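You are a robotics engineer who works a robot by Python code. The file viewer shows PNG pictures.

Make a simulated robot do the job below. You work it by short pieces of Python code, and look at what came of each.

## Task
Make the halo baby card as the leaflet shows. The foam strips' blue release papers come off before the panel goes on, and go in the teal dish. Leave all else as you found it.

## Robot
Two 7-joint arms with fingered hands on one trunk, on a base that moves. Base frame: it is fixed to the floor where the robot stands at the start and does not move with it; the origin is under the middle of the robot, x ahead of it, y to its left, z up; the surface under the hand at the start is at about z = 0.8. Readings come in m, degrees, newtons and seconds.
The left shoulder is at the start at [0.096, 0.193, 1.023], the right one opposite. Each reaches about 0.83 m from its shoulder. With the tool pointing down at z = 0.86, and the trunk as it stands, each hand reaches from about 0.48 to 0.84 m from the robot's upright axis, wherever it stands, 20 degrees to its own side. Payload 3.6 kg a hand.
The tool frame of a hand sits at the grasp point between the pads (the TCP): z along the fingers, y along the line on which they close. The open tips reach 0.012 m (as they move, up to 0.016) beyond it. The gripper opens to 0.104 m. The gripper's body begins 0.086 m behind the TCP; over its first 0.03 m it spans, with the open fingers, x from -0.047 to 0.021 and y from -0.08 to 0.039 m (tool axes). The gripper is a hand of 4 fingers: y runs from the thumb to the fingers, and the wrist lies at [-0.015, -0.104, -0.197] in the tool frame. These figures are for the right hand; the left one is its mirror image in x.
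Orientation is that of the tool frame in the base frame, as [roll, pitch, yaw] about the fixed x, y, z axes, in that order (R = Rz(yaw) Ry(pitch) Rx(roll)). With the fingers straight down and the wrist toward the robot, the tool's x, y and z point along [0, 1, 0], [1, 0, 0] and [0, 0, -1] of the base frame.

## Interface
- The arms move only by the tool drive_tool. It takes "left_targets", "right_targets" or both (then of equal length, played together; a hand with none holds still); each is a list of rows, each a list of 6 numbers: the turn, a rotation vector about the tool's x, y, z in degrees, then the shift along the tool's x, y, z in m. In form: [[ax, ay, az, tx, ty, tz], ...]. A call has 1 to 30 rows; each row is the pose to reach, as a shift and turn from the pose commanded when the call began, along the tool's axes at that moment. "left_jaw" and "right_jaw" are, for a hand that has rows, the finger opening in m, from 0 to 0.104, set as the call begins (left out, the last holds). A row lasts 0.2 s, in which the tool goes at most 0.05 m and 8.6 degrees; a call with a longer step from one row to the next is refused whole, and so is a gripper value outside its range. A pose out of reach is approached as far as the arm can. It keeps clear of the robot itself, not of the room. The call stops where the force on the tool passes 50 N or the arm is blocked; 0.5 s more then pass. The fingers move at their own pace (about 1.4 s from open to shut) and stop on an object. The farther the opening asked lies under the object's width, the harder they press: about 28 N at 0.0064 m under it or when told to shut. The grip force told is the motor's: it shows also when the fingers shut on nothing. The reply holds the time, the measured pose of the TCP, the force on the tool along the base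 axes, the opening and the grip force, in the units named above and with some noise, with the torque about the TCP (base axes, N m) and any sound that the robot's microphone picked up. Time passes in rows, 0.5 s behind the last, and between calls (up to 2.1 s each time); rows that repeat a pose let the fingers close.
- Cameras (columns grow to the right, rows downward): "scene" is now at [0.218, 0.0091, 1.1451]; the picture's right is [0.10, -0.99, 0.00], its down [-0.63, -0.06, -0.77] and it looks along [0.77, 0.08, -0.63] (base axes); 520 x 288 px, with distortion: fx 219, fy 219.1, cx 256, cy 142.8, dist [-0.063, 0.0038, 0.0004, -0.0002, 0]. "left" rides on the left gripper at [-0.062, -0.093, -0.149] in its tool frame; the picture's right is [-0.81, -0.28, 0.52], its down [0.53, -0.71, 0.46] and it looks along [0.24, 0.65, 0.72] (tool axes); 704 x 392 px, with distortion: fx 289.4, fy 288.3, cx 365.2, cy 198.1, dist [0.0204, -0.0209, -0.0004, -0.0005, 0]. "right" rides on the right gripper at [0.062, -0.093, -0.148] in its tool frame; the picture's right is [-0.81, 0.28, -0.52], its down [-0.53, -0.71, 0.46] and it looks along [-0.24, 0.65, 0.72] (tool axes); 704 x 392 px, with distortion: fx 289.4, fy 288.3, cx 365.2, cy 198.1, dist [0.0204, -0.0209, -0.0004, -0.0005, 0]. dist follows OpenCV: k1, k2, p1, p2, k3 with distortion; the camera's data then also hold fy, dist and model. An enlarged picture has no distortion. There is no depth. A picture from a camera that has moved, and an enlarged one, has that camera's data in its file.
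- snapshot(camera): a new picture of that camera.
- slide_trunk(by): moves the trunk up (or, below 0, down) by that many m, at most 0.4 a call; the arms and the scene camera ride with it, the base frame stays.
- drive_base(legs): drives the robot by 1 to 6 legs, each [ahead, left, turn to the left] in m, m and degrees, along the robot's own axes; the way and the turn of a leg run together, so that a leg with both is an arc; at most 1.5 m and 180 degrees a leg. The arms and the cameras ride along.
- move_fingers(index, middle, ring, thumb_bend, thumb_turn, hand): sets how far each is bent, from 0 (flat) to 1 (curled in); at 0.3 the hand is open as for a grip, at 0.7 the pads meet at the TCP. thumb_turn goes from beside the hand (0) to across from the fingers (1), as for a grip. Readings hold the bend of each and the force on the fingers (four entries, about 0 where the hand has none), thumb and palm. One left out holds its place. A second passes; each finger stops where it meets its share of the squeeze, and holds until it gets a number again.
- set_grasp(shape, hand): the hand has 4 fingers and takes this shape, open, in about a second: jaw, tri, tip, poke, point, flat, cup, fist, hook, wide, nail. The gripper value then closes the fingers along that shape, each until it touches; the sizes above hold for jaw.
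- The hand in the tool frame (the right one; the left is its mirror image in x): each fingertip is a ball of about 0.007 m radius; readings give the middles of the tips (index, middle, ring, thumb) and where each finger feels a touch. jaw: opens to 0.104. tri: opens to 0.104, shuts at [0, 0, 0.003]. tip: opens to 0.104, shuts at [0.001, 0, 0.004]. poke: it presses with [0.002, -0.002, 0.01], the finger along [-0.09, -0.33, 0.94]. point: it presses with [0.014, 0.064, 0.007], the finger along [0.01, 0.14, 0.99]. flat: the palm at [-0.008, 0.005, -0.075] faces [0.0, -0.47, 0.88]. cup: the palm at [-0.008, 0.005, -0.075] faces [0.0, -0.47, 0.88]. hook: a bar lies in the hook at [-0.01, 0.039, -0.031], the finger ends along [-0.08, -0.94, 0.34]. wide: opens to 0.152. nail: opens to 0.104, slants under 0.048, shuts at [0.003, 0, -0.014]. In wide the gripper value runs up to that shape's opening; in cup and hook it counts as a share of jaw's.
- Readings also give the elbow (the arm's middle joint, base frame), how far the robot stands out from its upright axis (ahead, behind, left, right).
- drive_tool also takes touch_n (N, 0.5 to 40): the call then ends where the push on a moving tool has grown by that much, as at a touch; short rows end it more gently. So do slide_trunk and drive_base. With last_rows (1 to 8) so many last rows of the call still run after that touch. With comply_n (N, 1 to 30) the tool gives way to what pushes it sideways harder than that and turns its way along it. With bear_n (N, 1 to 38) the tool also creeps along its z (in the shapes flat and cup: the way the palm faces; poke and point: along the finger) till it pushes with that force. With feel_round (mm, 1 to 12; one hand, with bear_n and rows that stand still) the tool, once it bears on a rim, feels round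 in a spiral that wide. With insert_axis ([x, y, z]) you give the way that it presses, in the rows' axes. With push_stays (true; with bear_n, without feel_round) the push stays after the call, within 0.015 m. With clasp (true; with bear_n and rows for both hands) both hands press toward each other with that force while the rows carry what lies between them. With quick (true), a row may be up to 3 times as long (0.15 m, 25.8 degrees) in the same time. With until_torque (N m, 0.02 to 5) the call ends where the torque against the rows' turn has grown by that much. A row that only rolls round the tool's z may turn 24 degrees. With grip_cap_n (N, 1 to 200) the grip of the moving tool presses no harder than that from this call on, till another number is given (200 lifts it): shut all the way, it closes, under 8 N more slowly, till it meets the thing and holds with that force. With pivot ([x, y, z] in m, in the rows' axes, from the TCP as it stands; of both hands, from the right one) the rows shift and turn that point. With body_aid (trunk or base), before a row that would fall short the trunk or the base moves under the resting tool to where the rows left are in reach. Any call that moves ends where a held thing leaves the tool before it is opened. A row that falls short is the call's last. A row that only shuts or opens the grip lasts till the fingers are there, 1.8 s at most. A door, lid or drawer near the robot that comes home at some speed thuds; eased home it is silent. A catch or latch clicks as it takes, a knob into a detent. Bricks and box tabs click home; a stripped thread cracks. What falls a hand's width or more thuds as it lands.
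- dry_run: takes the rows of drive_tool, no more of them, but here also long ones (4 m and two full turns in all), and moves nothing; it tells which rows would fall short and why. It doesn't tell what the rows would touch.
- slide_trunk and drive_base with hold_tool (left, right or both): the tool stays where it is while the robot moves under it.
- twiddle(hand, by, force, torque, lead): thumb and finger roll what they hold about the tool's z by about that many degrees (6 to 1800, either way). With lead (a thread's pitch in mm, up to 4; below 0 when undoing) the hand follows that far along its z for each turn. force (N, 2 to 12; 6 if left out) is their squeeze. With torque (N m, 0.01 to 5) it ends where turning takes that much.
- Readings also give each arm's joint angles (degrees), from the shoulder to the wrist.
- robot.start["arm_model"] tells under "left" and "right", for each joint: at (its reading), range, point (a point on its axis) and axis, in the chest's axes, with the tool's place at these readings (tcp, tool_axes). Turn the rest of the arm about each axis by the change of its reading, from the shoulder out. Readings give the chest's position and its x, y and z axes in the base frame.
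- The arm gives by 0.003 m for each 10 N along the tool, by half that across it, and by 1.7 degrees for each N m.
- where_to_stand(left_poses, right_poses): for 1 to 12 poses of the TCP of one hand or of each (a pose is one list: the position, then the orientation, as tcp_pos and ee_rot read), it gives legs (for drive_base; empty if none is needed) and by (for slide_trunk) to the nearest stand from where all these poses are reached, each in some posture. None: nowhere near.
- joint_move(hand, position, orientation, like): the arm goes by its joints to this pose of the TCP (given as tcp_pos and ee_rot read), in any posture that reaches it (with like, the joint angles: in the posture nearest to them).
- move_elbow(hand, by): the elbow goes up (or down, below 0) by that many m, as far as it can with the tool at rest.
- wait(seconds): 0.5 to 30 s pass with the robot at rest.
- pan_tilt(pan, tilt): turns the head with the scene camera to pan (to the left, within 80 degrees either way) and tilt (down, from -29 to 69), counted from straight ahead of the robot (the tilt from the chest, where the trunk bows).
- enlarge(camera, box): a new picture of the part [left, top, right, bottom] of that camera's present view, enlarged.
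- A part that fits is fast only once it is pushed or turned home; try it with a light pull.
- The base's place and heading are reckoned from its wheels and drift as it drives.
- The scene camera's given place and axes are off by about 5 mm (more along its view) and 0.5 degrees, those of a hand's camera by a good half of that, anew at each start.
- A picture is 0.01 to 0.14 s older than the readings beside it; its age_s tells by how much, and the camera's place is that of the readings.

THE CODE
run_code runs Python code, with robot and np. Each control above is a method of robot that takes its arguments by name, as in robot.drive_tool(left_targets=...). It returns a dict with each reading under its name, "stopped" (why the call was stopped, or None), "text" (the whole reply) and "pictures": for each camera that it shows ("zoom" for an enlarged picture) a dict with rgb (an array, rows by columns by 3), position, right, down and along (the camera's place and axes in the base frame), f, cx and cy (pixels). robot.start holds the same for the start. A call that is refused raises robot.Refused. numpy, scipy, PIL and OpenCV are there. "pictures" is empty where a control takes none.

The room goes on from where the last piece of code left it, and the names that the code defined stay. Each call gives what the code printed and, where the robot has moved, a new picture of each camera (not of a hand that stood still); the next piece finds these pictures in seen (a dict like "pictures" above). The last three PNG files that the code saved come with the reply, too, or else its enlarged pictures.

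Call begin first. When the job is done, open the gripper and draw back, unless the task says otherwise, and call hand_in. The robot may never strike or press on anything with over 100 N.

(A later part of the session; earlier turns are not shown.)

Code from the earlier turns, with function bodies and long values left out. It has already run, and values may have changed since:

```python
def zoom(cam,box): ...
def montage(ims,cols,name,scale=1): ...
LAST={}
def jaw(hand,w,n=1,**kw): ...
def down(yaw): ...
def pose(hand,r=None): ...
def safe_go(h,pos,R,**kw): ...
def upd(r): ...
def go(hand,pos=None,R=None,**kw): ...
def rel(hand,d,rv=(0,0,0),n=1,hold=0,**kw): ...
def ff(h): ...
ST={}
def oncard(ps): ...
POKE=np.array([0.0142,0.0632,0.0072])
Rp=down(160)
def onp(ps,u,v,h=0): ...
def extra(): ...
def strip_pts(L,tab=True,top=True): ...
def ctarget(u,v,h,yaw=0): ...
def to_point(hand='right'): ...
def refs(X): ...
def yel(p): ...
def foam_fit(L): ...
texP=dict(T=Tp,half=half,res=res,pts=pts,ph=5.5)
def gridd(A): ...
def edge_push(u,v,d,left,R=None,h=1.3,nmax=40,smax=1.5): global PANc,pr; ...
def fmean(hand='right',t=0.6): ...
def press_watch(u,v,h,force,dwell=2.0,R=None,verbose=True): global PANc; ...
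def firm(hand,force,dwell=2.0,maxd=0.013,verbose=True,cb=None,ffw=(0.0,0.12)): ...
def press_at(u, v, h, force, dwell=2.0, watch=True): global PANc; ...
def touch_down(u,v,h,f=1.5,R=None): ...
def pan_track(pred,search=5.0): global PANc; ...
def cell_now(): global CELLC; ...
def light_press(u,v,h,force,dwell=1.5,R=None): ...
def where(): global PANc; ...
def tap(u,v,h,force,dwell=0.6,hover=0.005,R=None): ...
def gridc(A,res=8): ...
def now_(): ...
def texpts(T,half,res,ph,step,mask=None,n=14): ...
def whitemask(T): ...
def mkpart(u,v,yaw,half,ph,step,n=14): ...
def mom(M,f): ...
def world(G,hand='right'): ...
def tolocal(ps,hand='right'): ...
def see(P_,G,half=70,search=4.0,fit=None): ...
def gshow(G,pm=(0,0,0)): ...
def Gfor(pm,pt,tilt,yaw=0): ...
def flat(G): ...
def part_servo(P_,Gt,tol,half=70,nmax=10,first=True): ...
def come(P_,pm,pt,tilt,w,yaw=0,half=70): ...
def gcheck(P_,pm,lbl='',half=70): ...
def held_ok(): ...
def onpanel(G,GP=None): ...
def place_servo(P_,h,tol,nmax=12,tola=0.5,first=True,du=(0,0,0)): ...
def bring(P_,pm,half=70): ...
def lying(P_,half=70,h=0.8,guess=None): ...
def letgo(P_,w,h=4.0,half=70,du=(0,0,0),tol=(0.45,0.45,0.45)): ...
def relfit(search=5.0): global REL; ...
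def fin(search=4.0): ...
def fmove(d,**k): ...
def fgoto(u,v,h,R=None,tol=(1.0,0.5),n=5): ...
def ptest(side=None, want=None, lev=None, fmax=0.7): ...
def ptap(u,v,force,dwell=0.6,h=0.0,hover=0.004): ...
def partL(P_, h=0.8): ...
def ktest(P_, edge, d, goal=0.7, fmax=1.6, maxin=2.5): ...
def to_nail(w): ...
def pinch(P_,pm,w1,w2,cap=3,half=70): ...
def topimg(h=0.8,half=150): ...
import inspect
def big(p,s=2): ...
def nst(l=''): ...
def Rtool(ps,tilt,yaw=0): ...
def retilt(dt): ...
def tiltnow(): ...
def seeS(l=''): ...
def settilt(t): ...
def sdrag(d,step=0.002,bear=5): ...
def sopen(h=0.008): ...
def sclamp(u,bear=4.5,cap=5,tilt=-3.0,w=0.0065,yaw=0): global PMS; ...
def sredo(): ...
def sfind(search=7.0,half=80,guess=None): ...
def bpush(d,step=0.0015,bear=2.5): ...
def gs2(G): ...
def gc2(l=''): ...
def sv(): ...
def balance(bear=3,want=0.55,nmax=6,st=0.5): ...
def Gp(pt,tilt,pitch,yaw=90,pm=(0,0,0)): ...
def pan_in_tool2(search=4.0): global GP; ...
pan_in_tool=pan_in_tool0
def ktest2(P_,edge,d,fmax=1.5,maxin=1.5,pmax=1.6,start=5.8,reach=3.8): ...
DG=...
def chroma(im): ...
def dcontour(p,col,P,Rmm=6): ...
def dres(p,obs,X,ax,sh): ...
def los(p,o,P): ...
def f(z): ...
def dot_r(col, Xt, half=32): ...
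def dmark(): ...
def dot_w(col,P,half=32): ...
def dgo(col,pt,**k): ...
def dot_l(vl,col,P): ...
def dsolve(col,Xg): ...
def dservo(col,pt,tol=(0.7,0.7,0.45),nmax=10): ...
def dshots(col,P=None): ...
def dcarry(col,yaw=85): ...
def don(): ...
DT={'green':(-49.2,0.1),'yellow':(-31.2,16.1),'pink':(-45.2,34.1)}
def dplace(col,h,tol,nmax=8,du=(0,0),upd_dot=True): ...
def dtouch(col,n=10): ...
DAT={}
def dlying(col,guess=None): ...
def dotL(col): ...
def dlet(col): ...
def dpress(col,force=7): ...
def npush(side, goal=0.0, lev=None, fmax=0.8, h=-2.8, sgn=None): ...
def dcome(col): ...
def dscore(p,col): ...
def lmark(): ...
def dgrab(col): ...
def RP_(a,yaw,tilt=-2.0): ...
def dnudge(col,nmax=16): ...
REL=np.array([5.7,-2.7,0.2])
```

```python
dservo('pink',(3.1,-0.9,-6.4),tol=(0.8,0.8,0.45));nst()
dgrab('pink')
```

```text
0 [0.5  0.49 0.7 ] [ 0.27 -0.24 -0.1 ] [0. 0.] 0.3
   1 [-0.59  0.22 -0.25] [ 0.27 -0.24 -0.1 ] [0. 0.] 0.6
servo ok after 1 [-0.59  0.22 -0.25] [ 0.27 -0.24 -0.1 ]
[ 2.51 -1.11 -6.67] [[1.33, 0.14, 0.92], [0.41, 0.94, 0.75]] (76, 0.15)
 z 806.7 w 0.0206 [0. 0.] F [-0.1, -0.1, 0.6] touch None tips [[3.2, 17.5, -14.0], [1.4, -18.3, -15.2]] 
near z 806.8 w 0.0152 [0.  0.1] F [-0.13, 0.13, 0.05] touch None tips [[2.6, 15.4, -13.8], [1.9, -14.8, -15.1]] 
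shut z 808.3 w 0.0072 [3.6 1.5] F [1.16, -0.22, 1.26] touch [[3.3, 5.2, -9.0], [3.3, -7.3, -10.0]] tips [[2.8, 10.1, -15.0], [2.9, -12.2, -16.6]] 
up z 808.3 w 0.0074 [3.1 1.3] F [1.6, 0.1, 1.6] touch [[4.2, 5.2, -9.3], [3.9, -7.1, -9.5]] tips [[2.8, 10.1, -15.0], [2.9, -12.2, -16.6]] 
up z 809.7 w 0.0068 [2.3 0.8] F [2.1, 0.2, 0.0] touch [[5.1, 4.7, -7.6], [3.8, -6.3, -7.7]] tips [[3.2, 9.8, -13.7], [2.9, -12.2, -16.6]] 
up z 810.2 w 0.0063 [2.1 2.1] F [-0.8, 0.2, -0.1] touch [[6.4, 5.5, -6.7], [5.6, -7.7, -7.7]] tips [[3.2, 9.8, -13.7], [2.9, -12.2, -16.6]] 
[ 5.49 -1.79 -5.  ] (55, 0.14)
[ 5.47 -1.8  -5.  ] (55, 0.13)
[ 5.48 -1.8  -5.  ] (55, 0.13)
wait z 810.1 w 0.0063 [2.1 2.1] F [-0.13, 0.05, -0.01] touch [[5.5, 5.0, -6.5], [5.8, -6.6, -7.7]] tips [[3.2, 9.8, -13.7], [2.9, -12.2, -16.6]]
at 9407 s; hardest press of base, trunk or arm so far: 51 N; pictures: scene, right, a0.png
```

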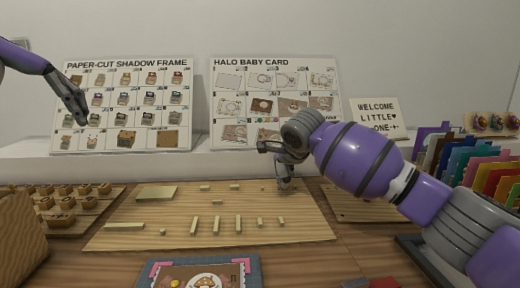

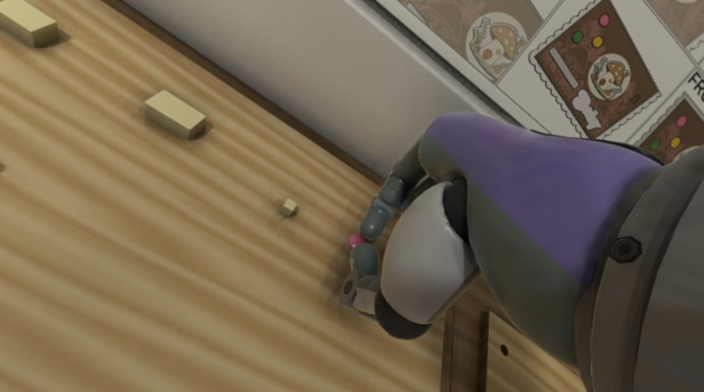

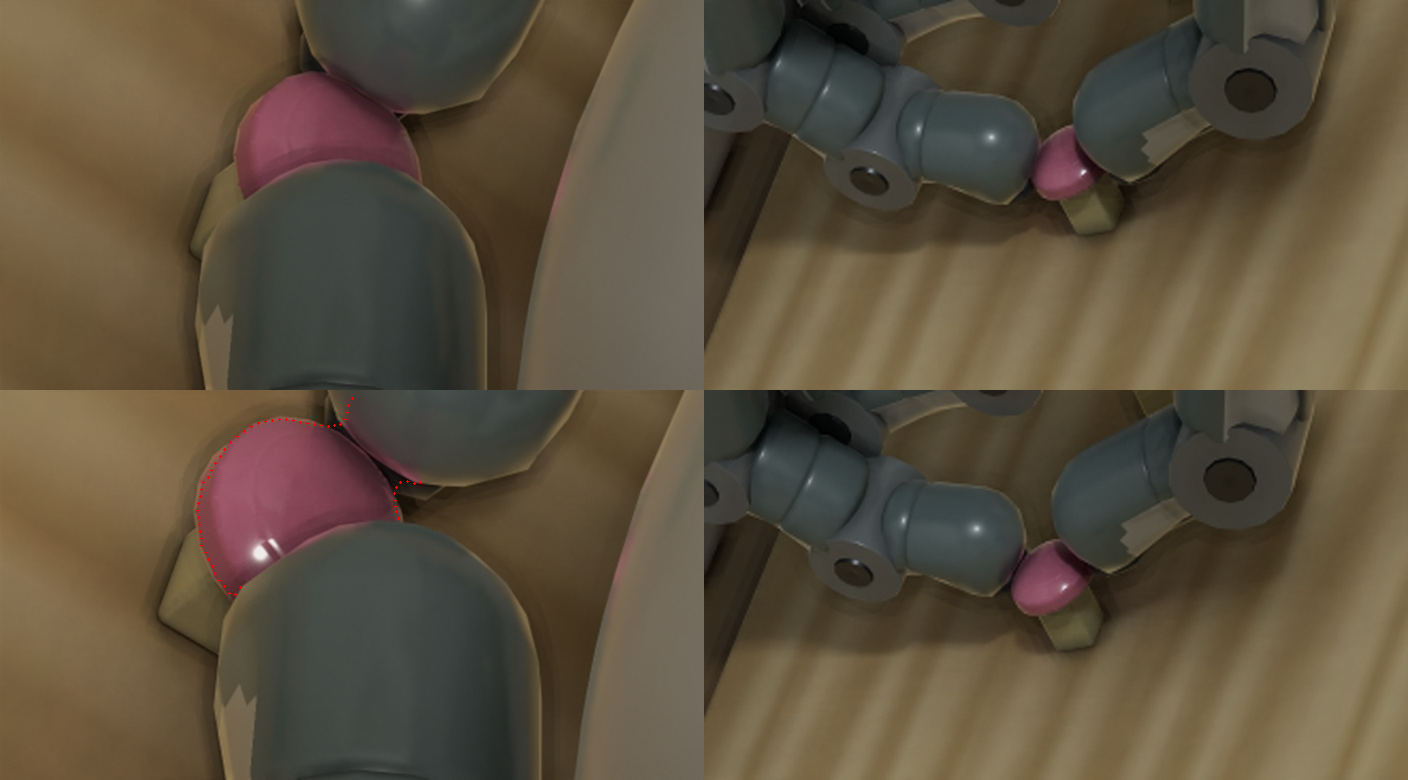

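```python
ST['Xh']=dot_r('pink',np.array([0.005,-0.001,-0.0037]))
texP['pts']=[p for p in texP['pts'] if min(np.hypot(p[0]-a,p[1]-b) for a,b in DT.values())>10]+[(-14,-6),(-28,-6),(-14,-19),(-20,-12),(-43,-18),(-56,-19)]
dcarry('pink',88)
dplace('pink',5,(1,1,1.2),4);dplace('pink',1.6,(0.5,0.5,0.6),10);print(ST['Xh']*1000,ST['n'],ST['np'],don().round(2));nst()
montage([dmark(),ST['vp']],2,'a0.png')
```

```text
right t=9418.0 pos=[0.4285, 0.0637, 0.8268] rot=[178.0, 0.1, 170.5] F=[0.1, -0.1, 0.9] w=0.0063 gf=2.2 ff=[2.0, 0.1, 0.0, 0.0, 2.1, 0.0]
   err [0.0029 0.0017 0.0013]
 z 826.8 w 0.0063 [2.  2.1] F [0.1, -0.1, 0.9] touch [[5.9, 5.0, -7.3], [6.1, -6.3, -8.4]] tips [[2.6, 9.0, -13.2], [2.9, -12.2, -16.6]] 
[ 5.41 -1.   -3.7 ] (31, 0.04)
[-45.14  35.91  14.78] (13, np.float64(0.04))
   0 [0.08 1.9  9.87] [0. 0. 0.] [2.  2.1] 0.9
   1 [-0.99 -0.    2.74] [0. 0. 0.] [2.1 2. ] -0.5
   2 [ 0.44 -0.16  1.6 ] [0. 0. 0.] [2.1 2. ] -0.1
   3 [-0.57  1.05 -0.93] [0. 0. 0.] [2.1 2. ] 0.3
servo ok after 3 [-0.57  1.05 -0.93] [0. 0. 0.]
   0 [-0.62  0.95  2.57] [0. 0. 0.] [2.1 2. ] 0.3
   1 [ 0.27 -0.24  0.59] [0. 0. 0.] [2.1 1.9] 1.0
servo ok after 1 [ 0.27 -0.24  0.59] [0. 0. 0.]
[ 5.3572 -0.8658 -3.7   ] (41, 0.04) (12, np.float64(0.03)) [-44.93  33.86   2.19]
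 z 815.4 w 0.0063 [2.1 1.9] F [0.3, 0.1, 1.0] touch [[6.0, 5.1, -7.1], [4.9, -6.4, -7.8]] tips [[2.6, 9.0, -13.2], [2.9, -12.2, -16.6]]
at 9431 s; hardest press of base, trunk or arm so far: 51 N; pictures: scene, right, a0.png
```

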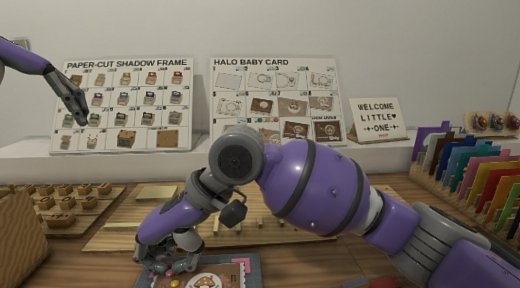

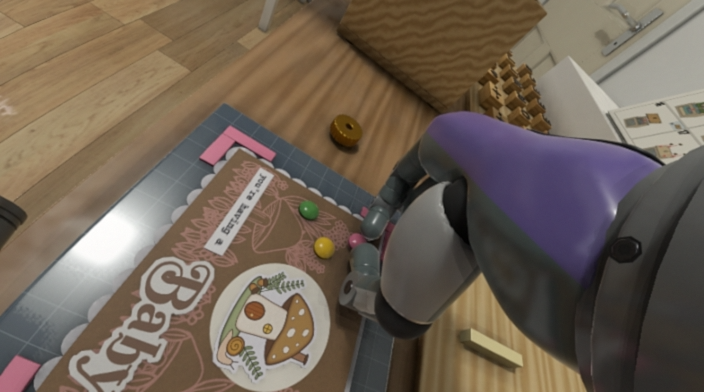

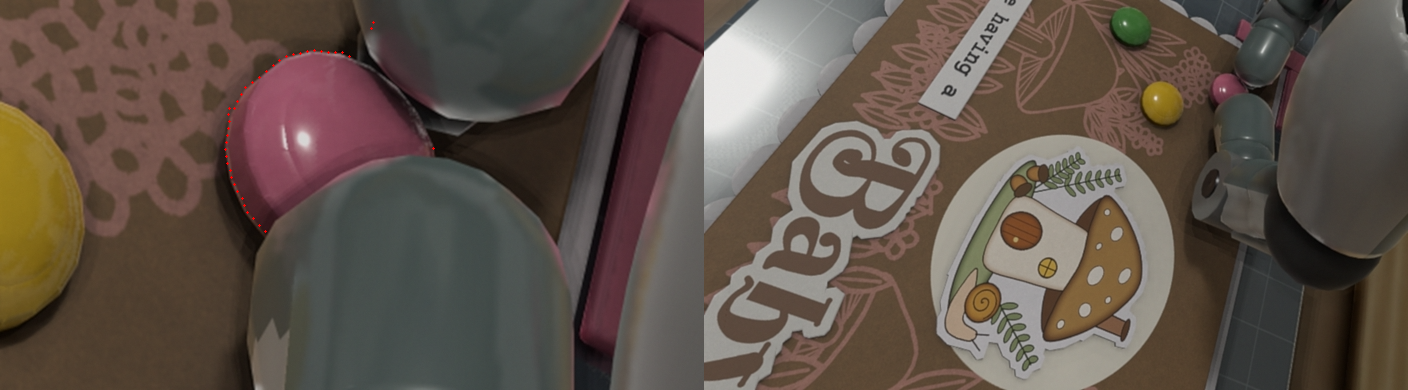

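```python
t=dtouch('pink');ST['Xh']=dot_r('pink',ST['Xh']);print(don().round(2))
dlet('pink');now_()
```

```text
0 [-44.9   33.96   2.06] [0.17 0.31 0.03] [2.1 1.9]
piece not found
Traceback (most recent call last):
  File "code460", line 1, in <module>
    t=dtouch('pink');ST['Xh']=dot_r('pink',ST['Xh']);print(don().round(2))
  File "code440", line 13, in dtouch
    f0=fmean('right',0.7);pan_in_tool(2);print(k,don().round(2),f0.round(2),ff('right')[[0,4]])
                          ~~~~~~~~~~~^^^
  File "code362", line 7, in pan_in_tool
    if n<6: raise RuntimeError('panel lost')
            ^^^^^^^^^^^^^^^^^^^^^^^^^^^^^^^^
RuntimeError: panel lost
at 9437 s; hardest press of base, trunk or arm so far: 51 N; pictures: scene, 20199_zoom.png, 20202_zoom.png
```

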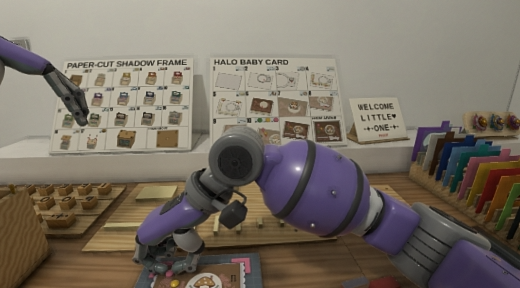

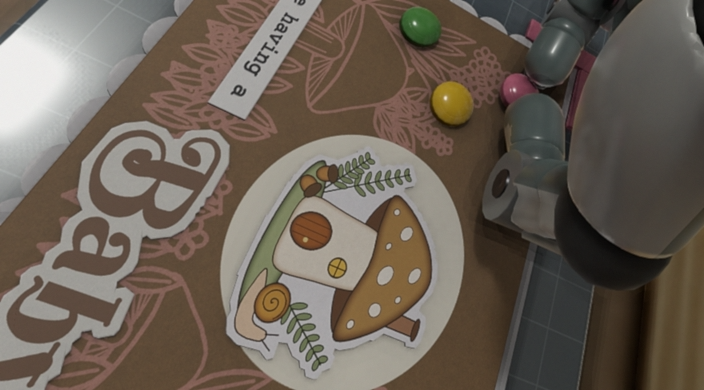

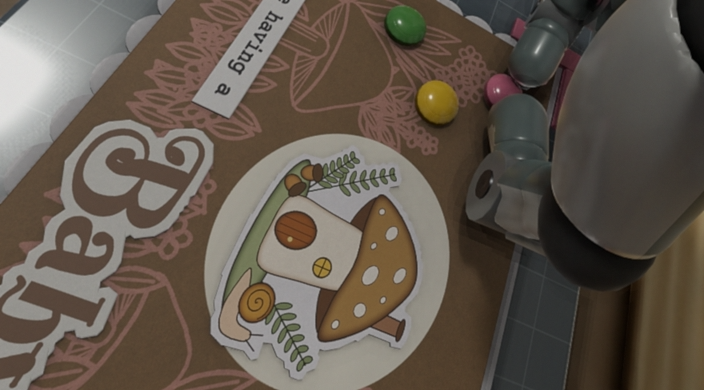

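```python
exec(inspect.getsource(dtouch).replace('pan_in_tool(2)','pan_in_tool(5)'))
pan_in_tool(5);print(don().round(2))
if np.abs(don()[:2]-DT['pink']).max()>0.7 and don()[2]>0.9: dplace('pink',1.6,(0.5,0.5,0.6),8)
t=dtouch('pink');ST['Xh']=dot_r('pink',ST['Xh']);print(don().round(2))
dlet('pink');now_()
```

```text
[-44.92  33.96   1.14]
0 [-44.94  33.95   1.15] [ 0.03  0.06 -0.07] [2.1 1.9]
1 [-44.95  32.96   1.05] [ 0.42 -0.08  0.01] [2.2 1.9]
2 [-44.99  32.95   1.05] [ 0.03  0.07 -0.14] [2.1 2. ]
3 [-44.9   33.92   0.13] [ 0.29 -0.15 -0.04] [2.1 1.9]
4 [-43.84  33.88  -0.1 ] [-0.1  -0.07  0.03] [2.1 2. ]
5 [-43.99  32.85   0.22] [-0.08  0.09 -0.06] [2.2 2. ]
6 [-44.12  32.85  -0.48] [0.72 0.46 1.  ] [2.8 2.2]
[-44.29  32.97  -0.47]
open z 810.1 w 0.0124 [0.2 0. ] F [0.06, -0.11, 0.49] touch None tips [[3.3, 13.2, -13.9], [2.9, -13.9, -16.4]] 
pink lies at [-43.91  33.14] off [ 1.29 -0.96] (98, 0.13)
left camera [-45.16  29.88] [ 0.04 -4.22] [ 0.01 -0.31 -0.08]
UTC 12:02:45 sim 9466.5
at 9468 s; hardest press of base, trunk or arm so far: 51 N; pictures: scene, right, a0.png
```

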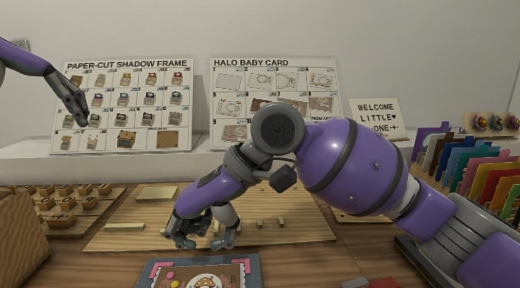

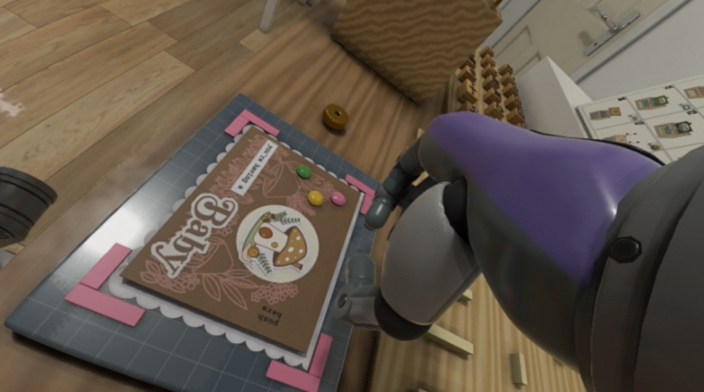

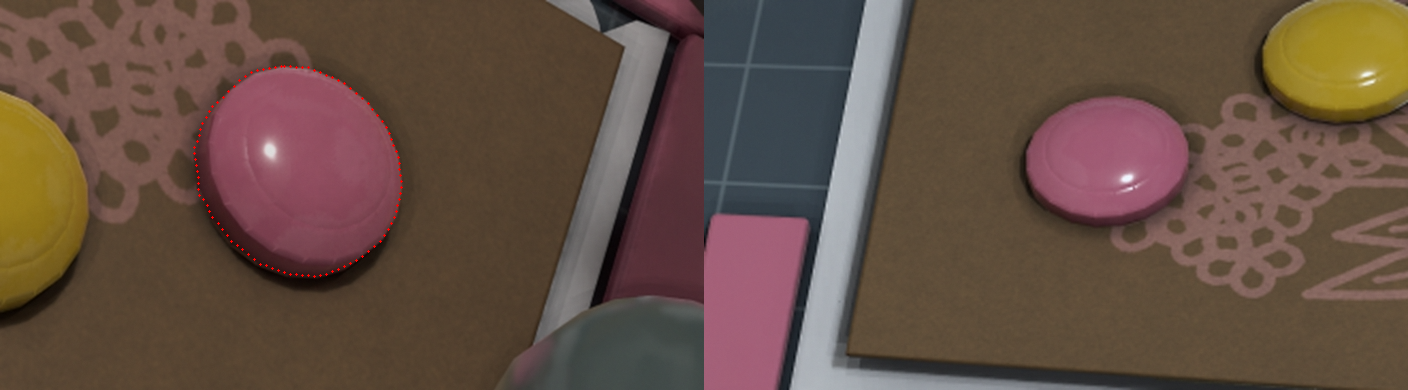

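```python
def dscore(p,col):
    c=chroma(p['rgb']);r,g,b=c[...,0],c[...,1],c[...,2]
    return {'green':g-np.maximum(r,b*1.15),'pink':np.minimum(b-g*1.06,r-g-0.03),'yellow':np.minimum((g-b)*0.5-0.088,r-b)}[col]
DAT['pink']=np.array([-43.9,33.1]);print(dotL('pink').round(2))
def tnudge(col,d,goal,yaw,start=4.5,nmax=12):
    r=DAT[col].copy();r00=r.copy();d=np.array(d,float);nrm=np.array([-d[1],d[0]])
    a=ST['panw'];R_=RP_(a,yaw,-2.5);ST['Xh']=np.array([0.003,-0.001,-0.005]);p=r+d*start
    safe_go('right',onp(a,*p,12)-R_@ST['Xh'],R_);pan_in_tool(6);r0=relfit().copy()
    for h in (6,2.6,2.2): fmove(np.r_[p,h]-don(),n=3,touch_n=1.5);pan_in_tool()
    for i in range(nmax):
        t=don();r=dlying(col,guess=tuple(DAT[col]));f=ff('right')[[0,4]];left=goal-(r-r00)@d;relfit();print('   ',t.round(1),f,round(left,2),REL.round(2))
        if left<0.4 or (REL-r0)[:2]@d>0.6: break
        dz=0.5 if f.max()>0.3 else np.clip((2.0-t[2])*0.6,-0.5,0.5)
        fmove(np.r_[d*0.6+nrm*((p-t[:2])@nrm)*0.4,dz],n=1,hold=1);pan_in_tool(5)
    fmove(np.r_[-d*2.5,0.5],n=2);rel('right',[0,0,0.015],n=3);dlying(col,guess=tuple(DAT[col]))
tnudge('pink',(-0.966,0.259),1.45,76);now_()
```

```text
[-43.89  32.57]
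pink lies at [-43.67  32.95] off [ 1.53 -1.15] (72, 0.07)
    [-47.2  34.4   1.5] [0. 0.] 1.71 [ 0.02 -0.5  -0.29]
pink lies at [-43.94  33.04] off [ 1.26 -1.06] (67, 0.07)
    [-48.3  34.4   1.8] [0. 0.] 1.42 [ 0.01 -0.55 -0.33]
pink lies at [-43.88  33.07] off [ 1.32 -1.03] (69, 0.08)
    [-48.3  34.5   1.8] [0. 0.] 1.47 [ 0.01 -0.54 -0.31]
pink lies at [-43.96  33.1 ] off [ 1.24 -1.  ] (61, 0.09)
    [-49.2  34.6   3. ] [0. 0.] 1.39 [-0.04 -0.51 -0.26]
pink lies at [-43.9   33.04] off [ 1.3  -1.06] (61, 0.06)
    [-49.2  34.6   2.5] [0.  0.1] 1.47 [-0.06 -0.56 -0.31]
pink lies at [-43.79  32.95] off [ 1.41 -1.15] (69, 0.06)
    [-49.2  35.6   1.7] [0. 0.] 1.6 [-0.75 -0.13  0.1 ]
pink lies at [-43.93  33.05] off [ 1.27 -1.05] (71, 0.08)
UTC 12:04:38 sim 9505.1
at 9506 s; hardest press of base, trunk or arm so far: 51 N; pictures: scene, right, 20276_zoom.png, 20279_zoom.png, 20280_zoom.png
```

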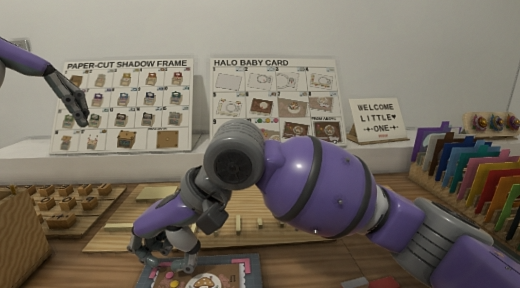

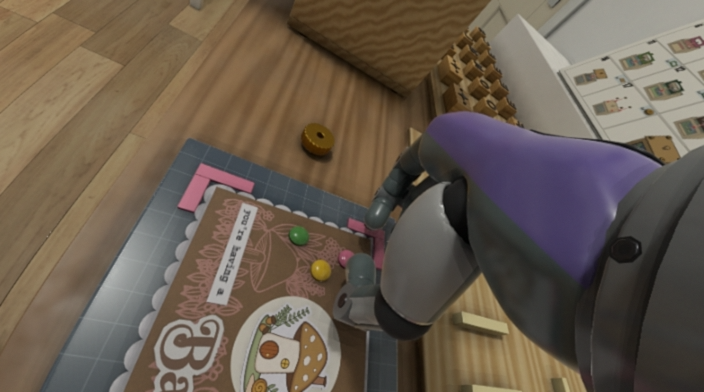

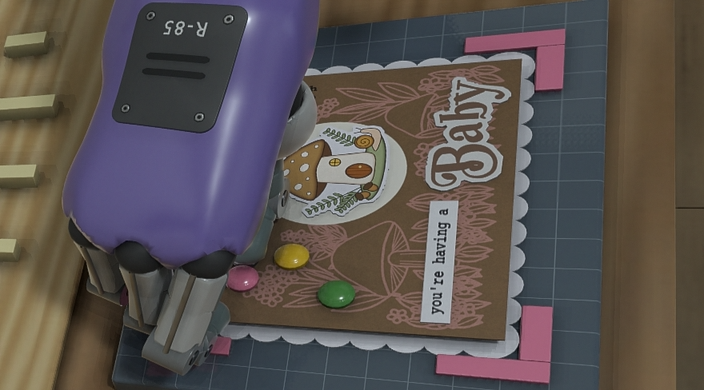

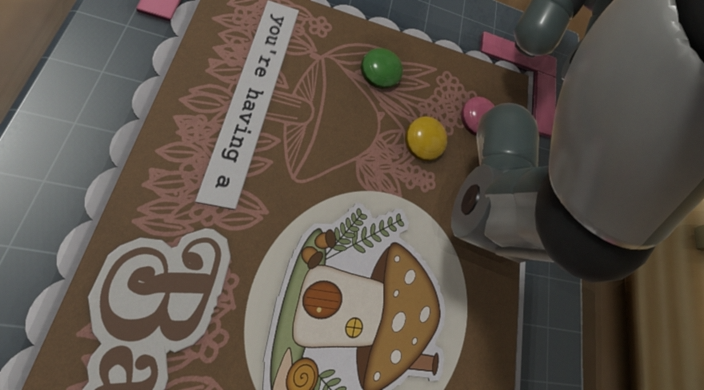

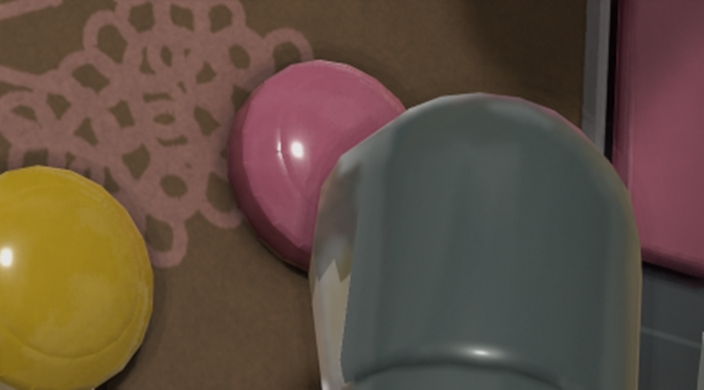

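```python
safe_go('right',[0.40,-0.05,0.87],down(160));to_point();print(fin(7.0))
DAT['pink']=np.array([-43.9,32.9]);DAT['yellow']=np.array([-32.5,16.6])
dpress('yellow',6);dpress('pink',6)
safe_go('right',[0.40,-0.20,0.90],down(140))
z=zoom('scene',[205,52,345,152]);print(z['rgb'].shape)
ims=[zoom('scene',b) for b in ([208,66,278,105],[272,66,342,105],[208,90,278,129],[272,90,342,129])]
montage(ims,2,'a0.png');now_()
```

```text
[ 6.2744 29.8132 49.1062]
[-30.96  16.42   7.37]
[ 0.1 -0.9  6.1] [0.0143, 0.0631, 0.0046] [] [-31.4  15.5   4.1]
yellow [-32.68  16.61] [-1.48  0.51] [-0.86 -0.12  0.11]
[-43.82  32.92   6.4 ]
[0.8 0.3 5.3] [0.0133, 0.0625, 0.0044] [] [-44.1  32.4   3.7]
pink [-43.89  32.5 ] [ 1.31 -1.6 ] [ 2.28 -2.11 -0.21]
right t=9557.9 pos=[0.403, -0.1989, 0.9027] rot=[-179.9, 0.0, 140.3] F=[-0.3, -0.5, 0.1] w=0.0 gf=0.1 ff=[0.0, 0.0, 0.0, 0.1, 0.0, 0.0]
   err [0.003  0.0011 0.0027]
(289, 520, 3)
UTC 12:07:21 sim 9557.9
at 9560 s; hardest press of base, trunk or arm so far: 51 N; pictures: scene, right, a0.png
```

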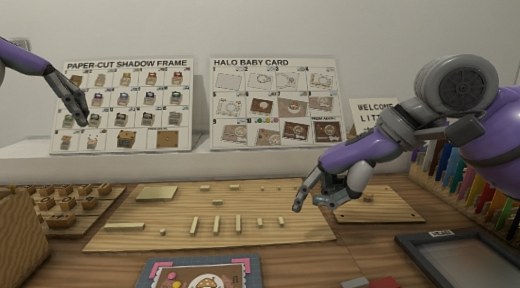

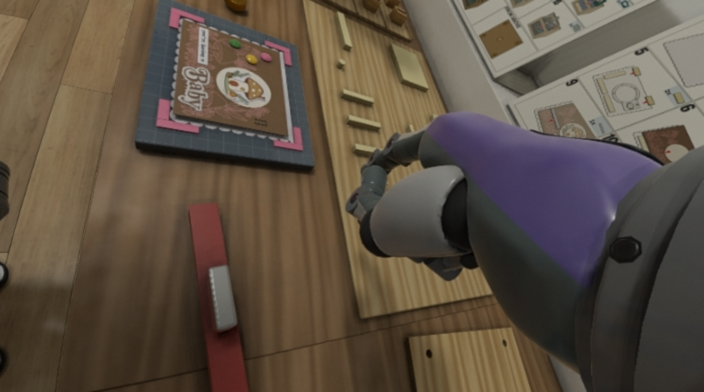

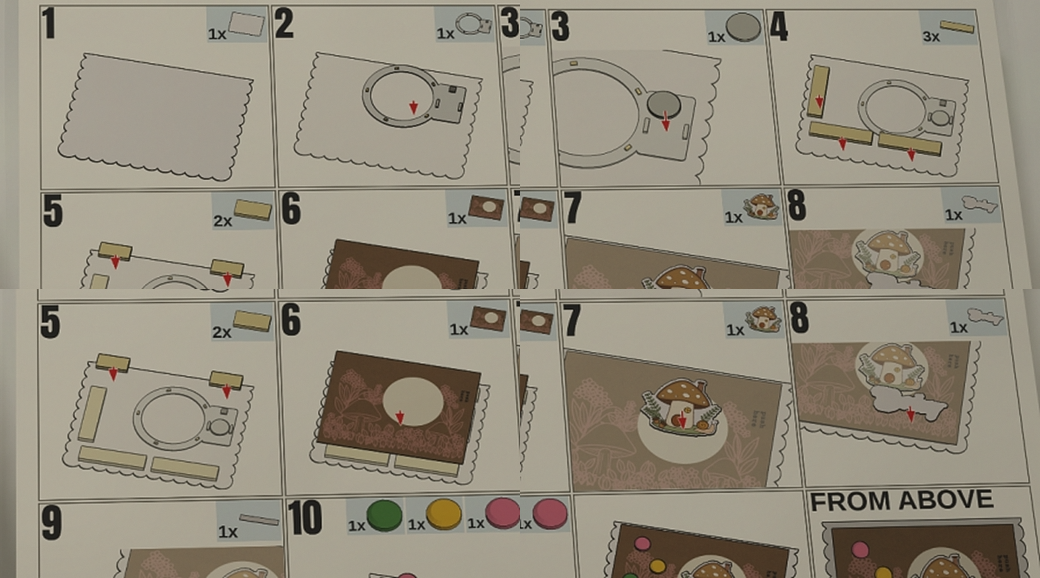

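```python
for k in ('SL','SP','S1','S2','C2','S3','C3','S4','C4','F4','F5','RINGC','CELLC','CELL','TAB','MOUNT','RT','HOLD','LN','MS','MF'):
    v=globals()[k];s=None
    try:
        if isinstance(v,tuple) and np.shape(v[1])==(3,3): o=oncard(v);s='oncard %s %s'%(np.round(o[0],1),np.round(o[1],1))
    except Exception as e: pass
    print(k,s or str(v)[:260].replace('\n',' '))
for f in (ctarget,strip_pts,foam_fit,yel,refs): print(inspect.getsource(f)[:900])
```

```text
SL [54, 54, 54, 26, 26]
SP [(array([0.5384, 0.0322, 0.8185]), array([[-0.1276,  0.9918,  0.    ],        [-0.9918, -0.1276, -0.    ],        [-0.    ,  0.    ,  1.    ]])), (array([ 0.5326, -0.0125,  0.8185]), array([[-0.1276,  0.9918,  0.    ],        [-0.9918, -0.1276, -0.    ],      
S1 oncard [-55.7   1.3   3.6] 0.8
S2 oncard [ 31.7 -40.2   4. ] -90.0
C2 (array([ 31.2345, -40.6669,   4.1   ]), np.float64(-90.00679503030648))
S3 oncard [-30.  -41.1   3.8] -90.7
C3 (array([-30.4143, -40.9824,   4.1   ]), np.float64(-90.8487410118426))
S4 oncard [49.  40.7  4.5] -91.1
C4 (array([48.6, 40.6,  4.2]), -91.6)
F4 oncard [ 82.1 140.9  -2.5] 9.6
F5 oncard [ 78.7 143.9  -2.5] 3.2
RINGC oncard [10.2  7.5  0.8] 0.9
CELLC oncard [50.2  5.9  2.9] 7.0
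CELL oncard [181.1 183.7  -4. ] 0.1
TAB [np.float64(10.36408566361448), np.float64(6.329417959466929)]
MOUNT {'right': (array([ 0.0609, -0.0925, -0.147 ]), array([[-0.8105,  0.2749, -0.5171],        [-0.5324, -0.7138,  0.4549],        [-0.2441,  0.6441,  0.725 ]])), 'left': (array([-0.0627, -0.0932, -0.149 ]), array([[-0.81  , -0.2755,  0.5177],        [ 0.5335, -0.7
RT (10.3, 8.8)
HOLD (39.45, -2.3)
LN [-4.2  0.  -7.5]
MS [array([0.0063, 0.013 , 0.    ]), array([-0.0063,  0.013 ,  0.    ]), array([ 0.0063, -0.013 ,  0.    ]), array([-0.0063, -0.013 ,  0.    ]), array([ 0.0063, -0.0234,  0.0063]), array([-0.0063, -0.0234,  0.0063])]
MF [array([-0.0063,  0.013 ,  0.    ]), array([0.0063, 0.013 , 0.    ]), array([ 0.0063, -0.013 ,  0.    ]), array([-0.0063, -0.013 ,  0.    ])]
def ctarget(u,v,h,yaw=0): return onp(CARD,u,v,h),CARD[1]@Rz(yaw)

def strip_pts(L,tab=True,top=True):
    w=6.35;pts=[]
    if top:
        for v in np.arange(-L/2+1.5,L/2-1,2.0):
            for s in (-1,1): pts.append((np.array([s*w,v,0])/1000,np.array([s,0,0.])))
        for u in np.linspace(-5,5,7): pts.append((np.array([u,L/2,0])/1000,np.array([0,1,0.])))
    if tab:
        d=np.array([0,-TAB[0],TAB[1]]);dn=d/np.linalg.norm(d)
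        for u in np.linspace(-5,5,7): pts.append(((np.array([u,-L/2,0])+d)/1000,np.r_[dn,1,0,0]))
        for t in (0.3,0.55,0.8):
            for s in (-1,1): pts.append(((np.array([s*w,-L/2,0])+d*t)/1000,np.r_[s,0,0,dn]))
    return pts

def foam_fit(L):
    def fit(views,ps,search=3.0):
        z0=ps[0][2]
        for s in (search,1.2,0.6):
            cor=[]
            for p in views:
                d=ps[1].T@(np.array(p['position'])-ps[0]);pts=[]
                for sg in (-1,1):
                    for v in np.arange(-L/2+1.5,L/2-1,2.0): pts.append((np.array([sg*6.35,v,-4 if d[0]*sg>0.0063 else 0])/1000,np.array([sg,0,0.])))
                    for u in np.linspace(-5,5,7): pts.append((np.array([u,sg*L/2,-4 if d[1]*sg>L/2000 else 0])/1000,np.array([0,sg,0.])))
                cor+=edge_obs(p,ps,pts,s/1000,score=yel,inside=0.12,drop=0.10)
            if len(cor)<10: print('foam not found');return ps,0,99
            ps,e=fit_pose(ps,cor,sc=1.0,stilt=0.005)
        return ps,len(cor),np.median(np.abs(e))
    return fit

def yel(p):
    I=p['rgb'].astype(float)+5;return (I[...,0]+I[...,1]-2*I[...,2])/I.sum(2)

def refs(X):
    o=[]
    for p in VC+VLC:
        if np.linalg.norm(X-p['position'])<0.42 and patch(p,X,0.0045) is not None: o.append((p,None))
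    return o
at 9560 s; hardest press of base, trunk or arm so far: 51 N; pictures: none, as the robot has not moved
```

```python
go('right',onp(ST['panw'],40,-10,35)-Rp@POKE,Rp);print(fin(7.0))
print(ptest(0),REL.round(2));npush(1);now_()
```

```text
[37.132  -8.2107 32.6912]
right t=9566.9 pos=[0.363, -0.1173, 0.8298] rot=[180.0, -0.3, 160.0] F=[0.0, -0.1, 0.2] w=0.0 gf=0.1 ff=[0.0, 0.0, 0.1, 0.1, 0.0, 0.0]
   err [-0.0026  0.0005 -0.0019]
test: holds force 1.2 moved 1.91 finger [69.3  3.7 -3.4] [0.0141, 0.0632, 0.0057] now [ 0.04 -1.98 -0.01]
True [ 0.04 -1.98 -0.01]
push: False force 0.0 finger [  0.5 -54.7  -1.7] lev -0.2
[-0.09 -0.05  0.34]
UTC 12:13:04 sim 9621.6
at 9622 s; hardest press of base, trunk or arm so far: 51 N; pictures: scene, right, 20389_zoom.png, 20391_zoom.png, 20394_zoom.png
```

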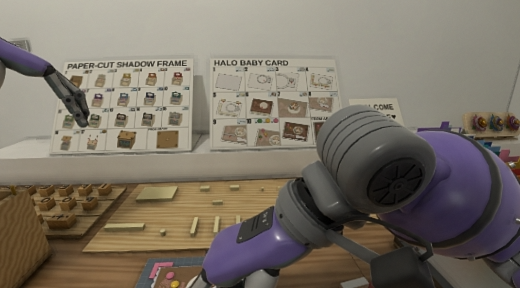

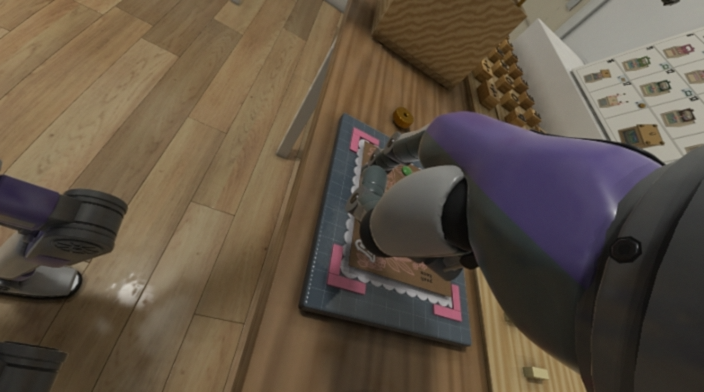

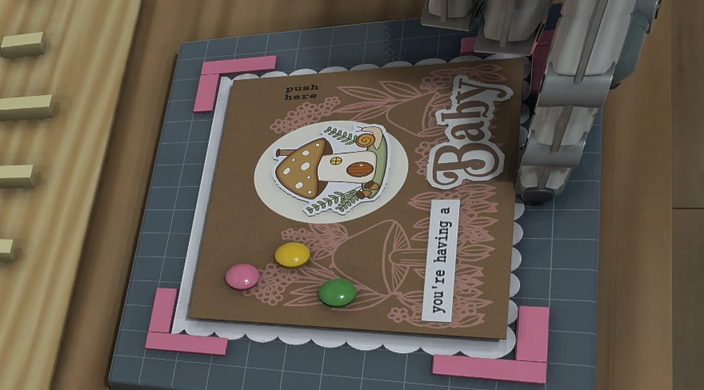

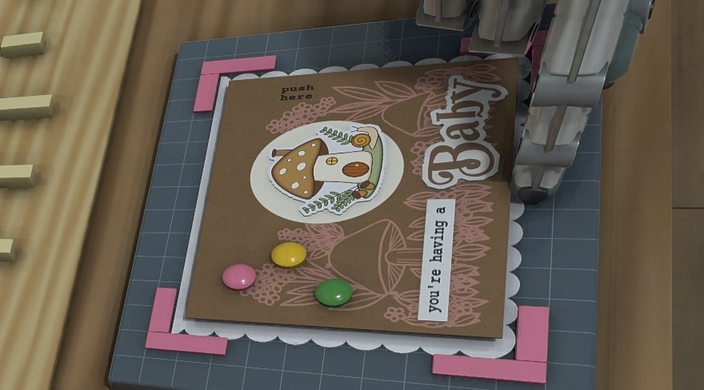

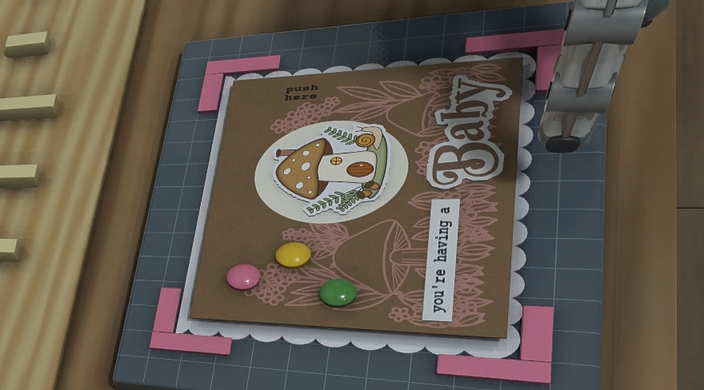

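```python
go('right',onp(ST['panw'],20,-10,60)-Rp@POKE,Rp);fin(7.0)
upd(robot.set_grasp(shape='jaw',hand='right'));jaw('right',0.060,4,grip_cap_n=200)
T4=np.array(LAST['right_fingertips']);print((T4*1000).round(1))
a=ST['panw'];RJ=RP_(a,0,0)
def tipsP():
    a=ST['panw'];c,Rq=pose('right');return np.array([a[1].T@(c+Rq@t-a[0])*1000 for t in np.array(LAST['right_fingertips'])])
safe_go('right',onp(a,-10,0,45),RJ);pan_in_tool(7);go('right',onp(ST['panw'],-10,-2,20),RJ);pan_in_tool(6);print(tipsP().round(1),ST['np'])
print(relfit().round(2))
montage([ST['vp'],ST['vl']],2,'a0.png')
```

```text
[[  5.5  37.4   3.9]
 [-10.6  38.1   4.3]
 [-27.1  38.2  -0.5]
 [ -0.2 -37.8   2.7]]
[[-16.   35.4  16. ]
 [  0.1  36.1  15.6]
 [ 16.6  36.2  20.5]
 [-10.1 -39.8  17. ]] (22, np.float64(0.08))
[-0.07 -0.07  0.34]
at 9637 s; hardest press of base, trunk or arm so far: 51 N; pictures: scene, right, a0.png
```

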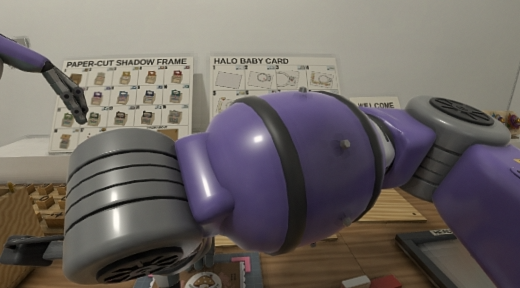

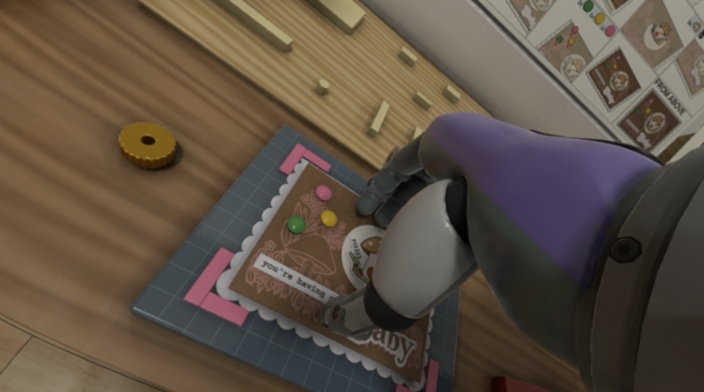

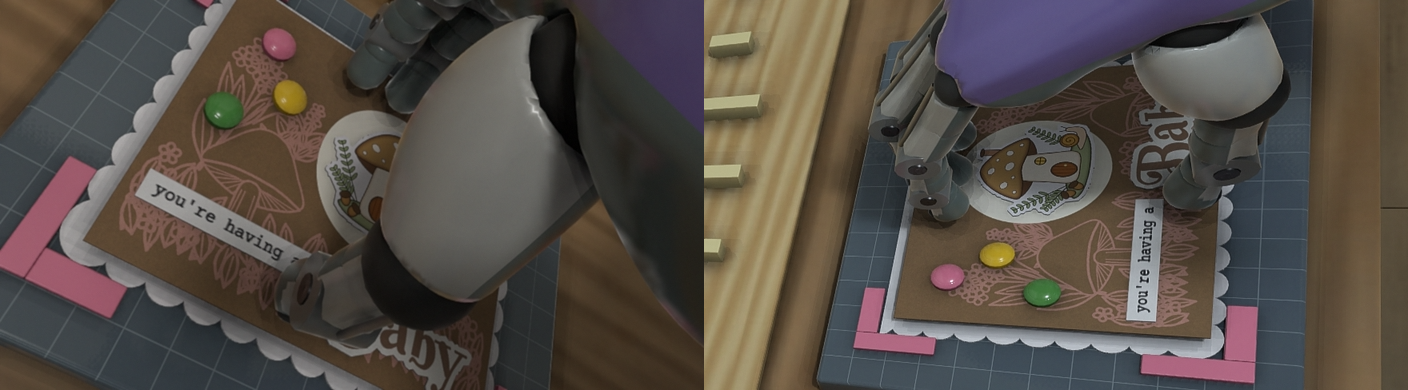

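```python
def bstate(l=''):
    try: r=relfit().round(2)
    except Exception as e: r=e
    print(l,'F',LAST.get('right_mean force',LAST['right_force']),ff('right'),'T',LAST['right_torque'],'z',round(pose('right')[0][2]*1000,1),'REL',r,extra(),LAST['stopped'] or '')
RJ=RP_(ST['panw'],0,-1.0);go('right',onp(ST['panw'],-10,-1,15),RJ)
rel('right',[0,0,-0.007],n=6,touch_n=2);bstate('touch')
for F in (8,20):
    upd(robot.drive_tool(right_targets=[[0]*6]*15,bear_n=F));bstate('bear %d'%F)
montage([ST['vl']],1,'a0.png')
```

```text
touch F [0.2, 0.2, 0.4] [0.  0.1 0.  0.  0.6 0. ] T [0.03, 0.04, 0.01] z 829.6 REL [-0.03 -0.04  0.36] [] stopped in row 2 (right hand): the force on the tool changed by as much as was asked; the commanded pose now lies on the row's line, as far along as the tool got
bear 8 F [0.18, -0.29, 7.75] [0.1 0.5 0.1 0.  6.4 0. ] T [0.06, 0.27, -0.02] z 829.1 REL [-0.07  0.23  0.6 ] [] 
bear 20 F [-0.14, -1.17, 18.99] [ 0.1  4.8  0.1  0.  15.2  0. ] T [0.0, 0.5, 0.04] z 828.3 REL [-0.17 -0.12  0.35] []
at 9651 s; hardest press of base, trunk or arm so far: 51 N; pictures: scene, right, a0.png
```

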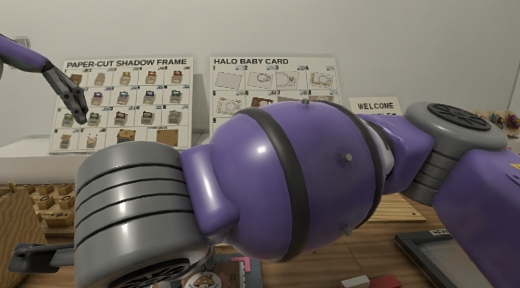

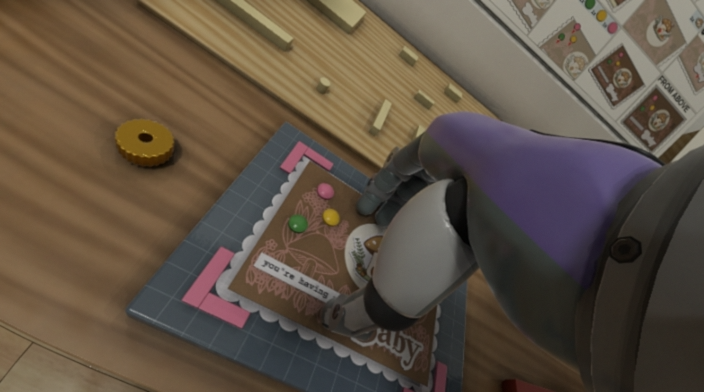

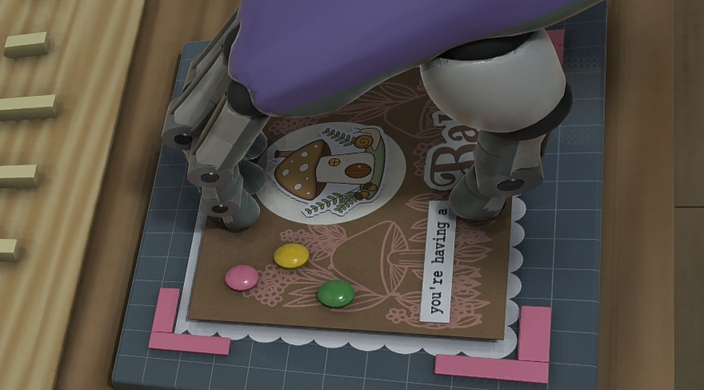

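```python
upd(robot.drive_tool(right_targets=[[0.7,0,0,0,0,0]]*8,bear_n=20));bstate('tilt')
upd(robot.drive_tool(right_targets=[[0]*6]*12,bear_n=30));bstate('30')
upd(robot.drive_tool(right_targets=[[0]*6]*20,bear_n=37));bstate('37')
for k in range(3):
    upd(robot.wait(seconds=6));bstate('wait')
montage([ST['vl']],1,'a0.png');now_()
```

```text
tilt F [-0.36, -0.61, 19.94] [0.  9.2 0.  0.1 9.4 0. ] T [-0.04, 0.03, 0.05] z 828.4 REL [-0.31 -0.09  0.29] [] 
30 F [-0.1, -0.61, 28.86] [ 0.  12.6  0.1  0.1 16.7  0. ] T [-0.02, 0.29, 0.04] z 828.9 REL [-0.37  0.09  0.42] [] 
37 F [-0.7, -0.93, 36.77] [ 0.  16.2  0.   0.  21.7  0.1] T [-0.06, 0.34, 0.0] z 829.3 REL [-0.41 -0.13  0.22] [] 
wait F [-0.22, -0.85, 35.57] [ 0.  15.3  0.   0.  20.5  0. ] T [-0.07, 0.3, -0.06] z 829.0 REL [-0.5   0.    0.29] [] 
wait F [-0.47, -0.85, 35.88] [ 0.4 13.8  0.   0.  21.3  0.1] T [-0.02, 0.39, 0.01] z 828.9 REL [-0.62 -0.11  0.16] [] 
wait F [-0.18, -0.71, 35.73] [ 0.  12.9  0.   0.  23.   0. ] T [0.02, 0.5, 0.01] z 829.0 REL [-0.69  0.08  0.29] [] 
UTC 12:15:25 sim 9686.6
at 9687 s; hardest press of base, trunk or arm so far: 51 N; pictures: scene, a0.png
```

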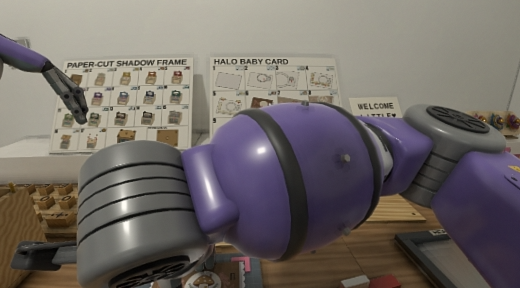

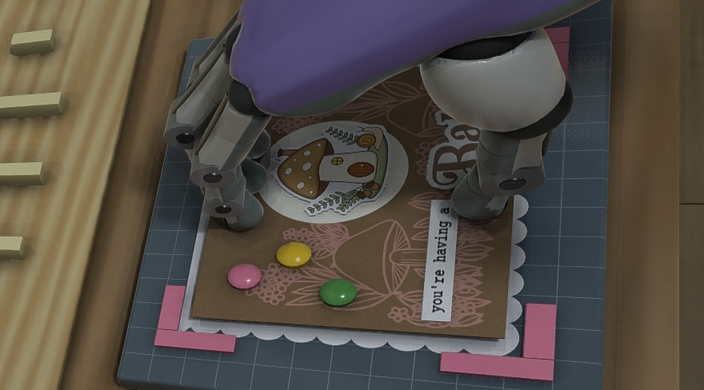

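```python
for F in (20,10,4): upd(robot.drive_tool(right_targets=[[0]*6]*8,bear_n=F));bstate('%d'%F)
def bslide(du,dv,F,n=6,dyaw=0):
    Rq=pose('right')[1];d=Rq.T@ST['panw'][1]@np.array([du,dv,0])/1000
    upd(robot.drive_tool(right_targets=[[0,0,-dyaw*(k+1)/n]+list(d*(k+1)/n) for k in range(n)]+[[0,0,-dyaw]+list(d)]*3,bear_n=F));bstate('slide %.1f %.1f'%(du,dv))
bslide(1.5,0,4);bslide(1.0,0,4)
```

```text
20 F [-0.32, 0.89, 22.25] [ 0.   8.1  0.   0.  13.   0. ] T [0.0, 0.24, 0.07] z 828.4 REL [-0.75 -0.    0.15] [] 
10 F [0.32, 0.49, 11.34] [0.1 5.4 0.  0.  4.6 0. ] T [0.01, -0.03, -0.04] z 828.5 REL [-0.68 -0.09  0.05] [] 
4 F [0.4, 0.12, 5.07] [0.  2.7 0.1 0.  0.  0.1] T [-0.01, -0.09, -0.04] z 829.1 REL [-0.67 -0.18  0.01] [] 
slide 1.5 0.0 F [0.64, 0.76, 4.48] [0.  2.  0.1 0.1 0.7 0. ] T [-0.02, 0.03, 0.02] z 829.8 REL [-0.6  -0.27 -0.03] [] 
slide 1.0 0.0 F [0.26, 0.93, 4.04] [0.  2.6 0.  0.  0.  0. ] T [-0.02, -0.07, -0.01] z 829.6 REL [-0.56 -0.04  0.14] []
at 9706 s; hardest press of base, trunk or arm so far: 51 N; pictures: scene, right, 20433_zoom.png, 20435_zoom.png, 20437_zoom.png
```

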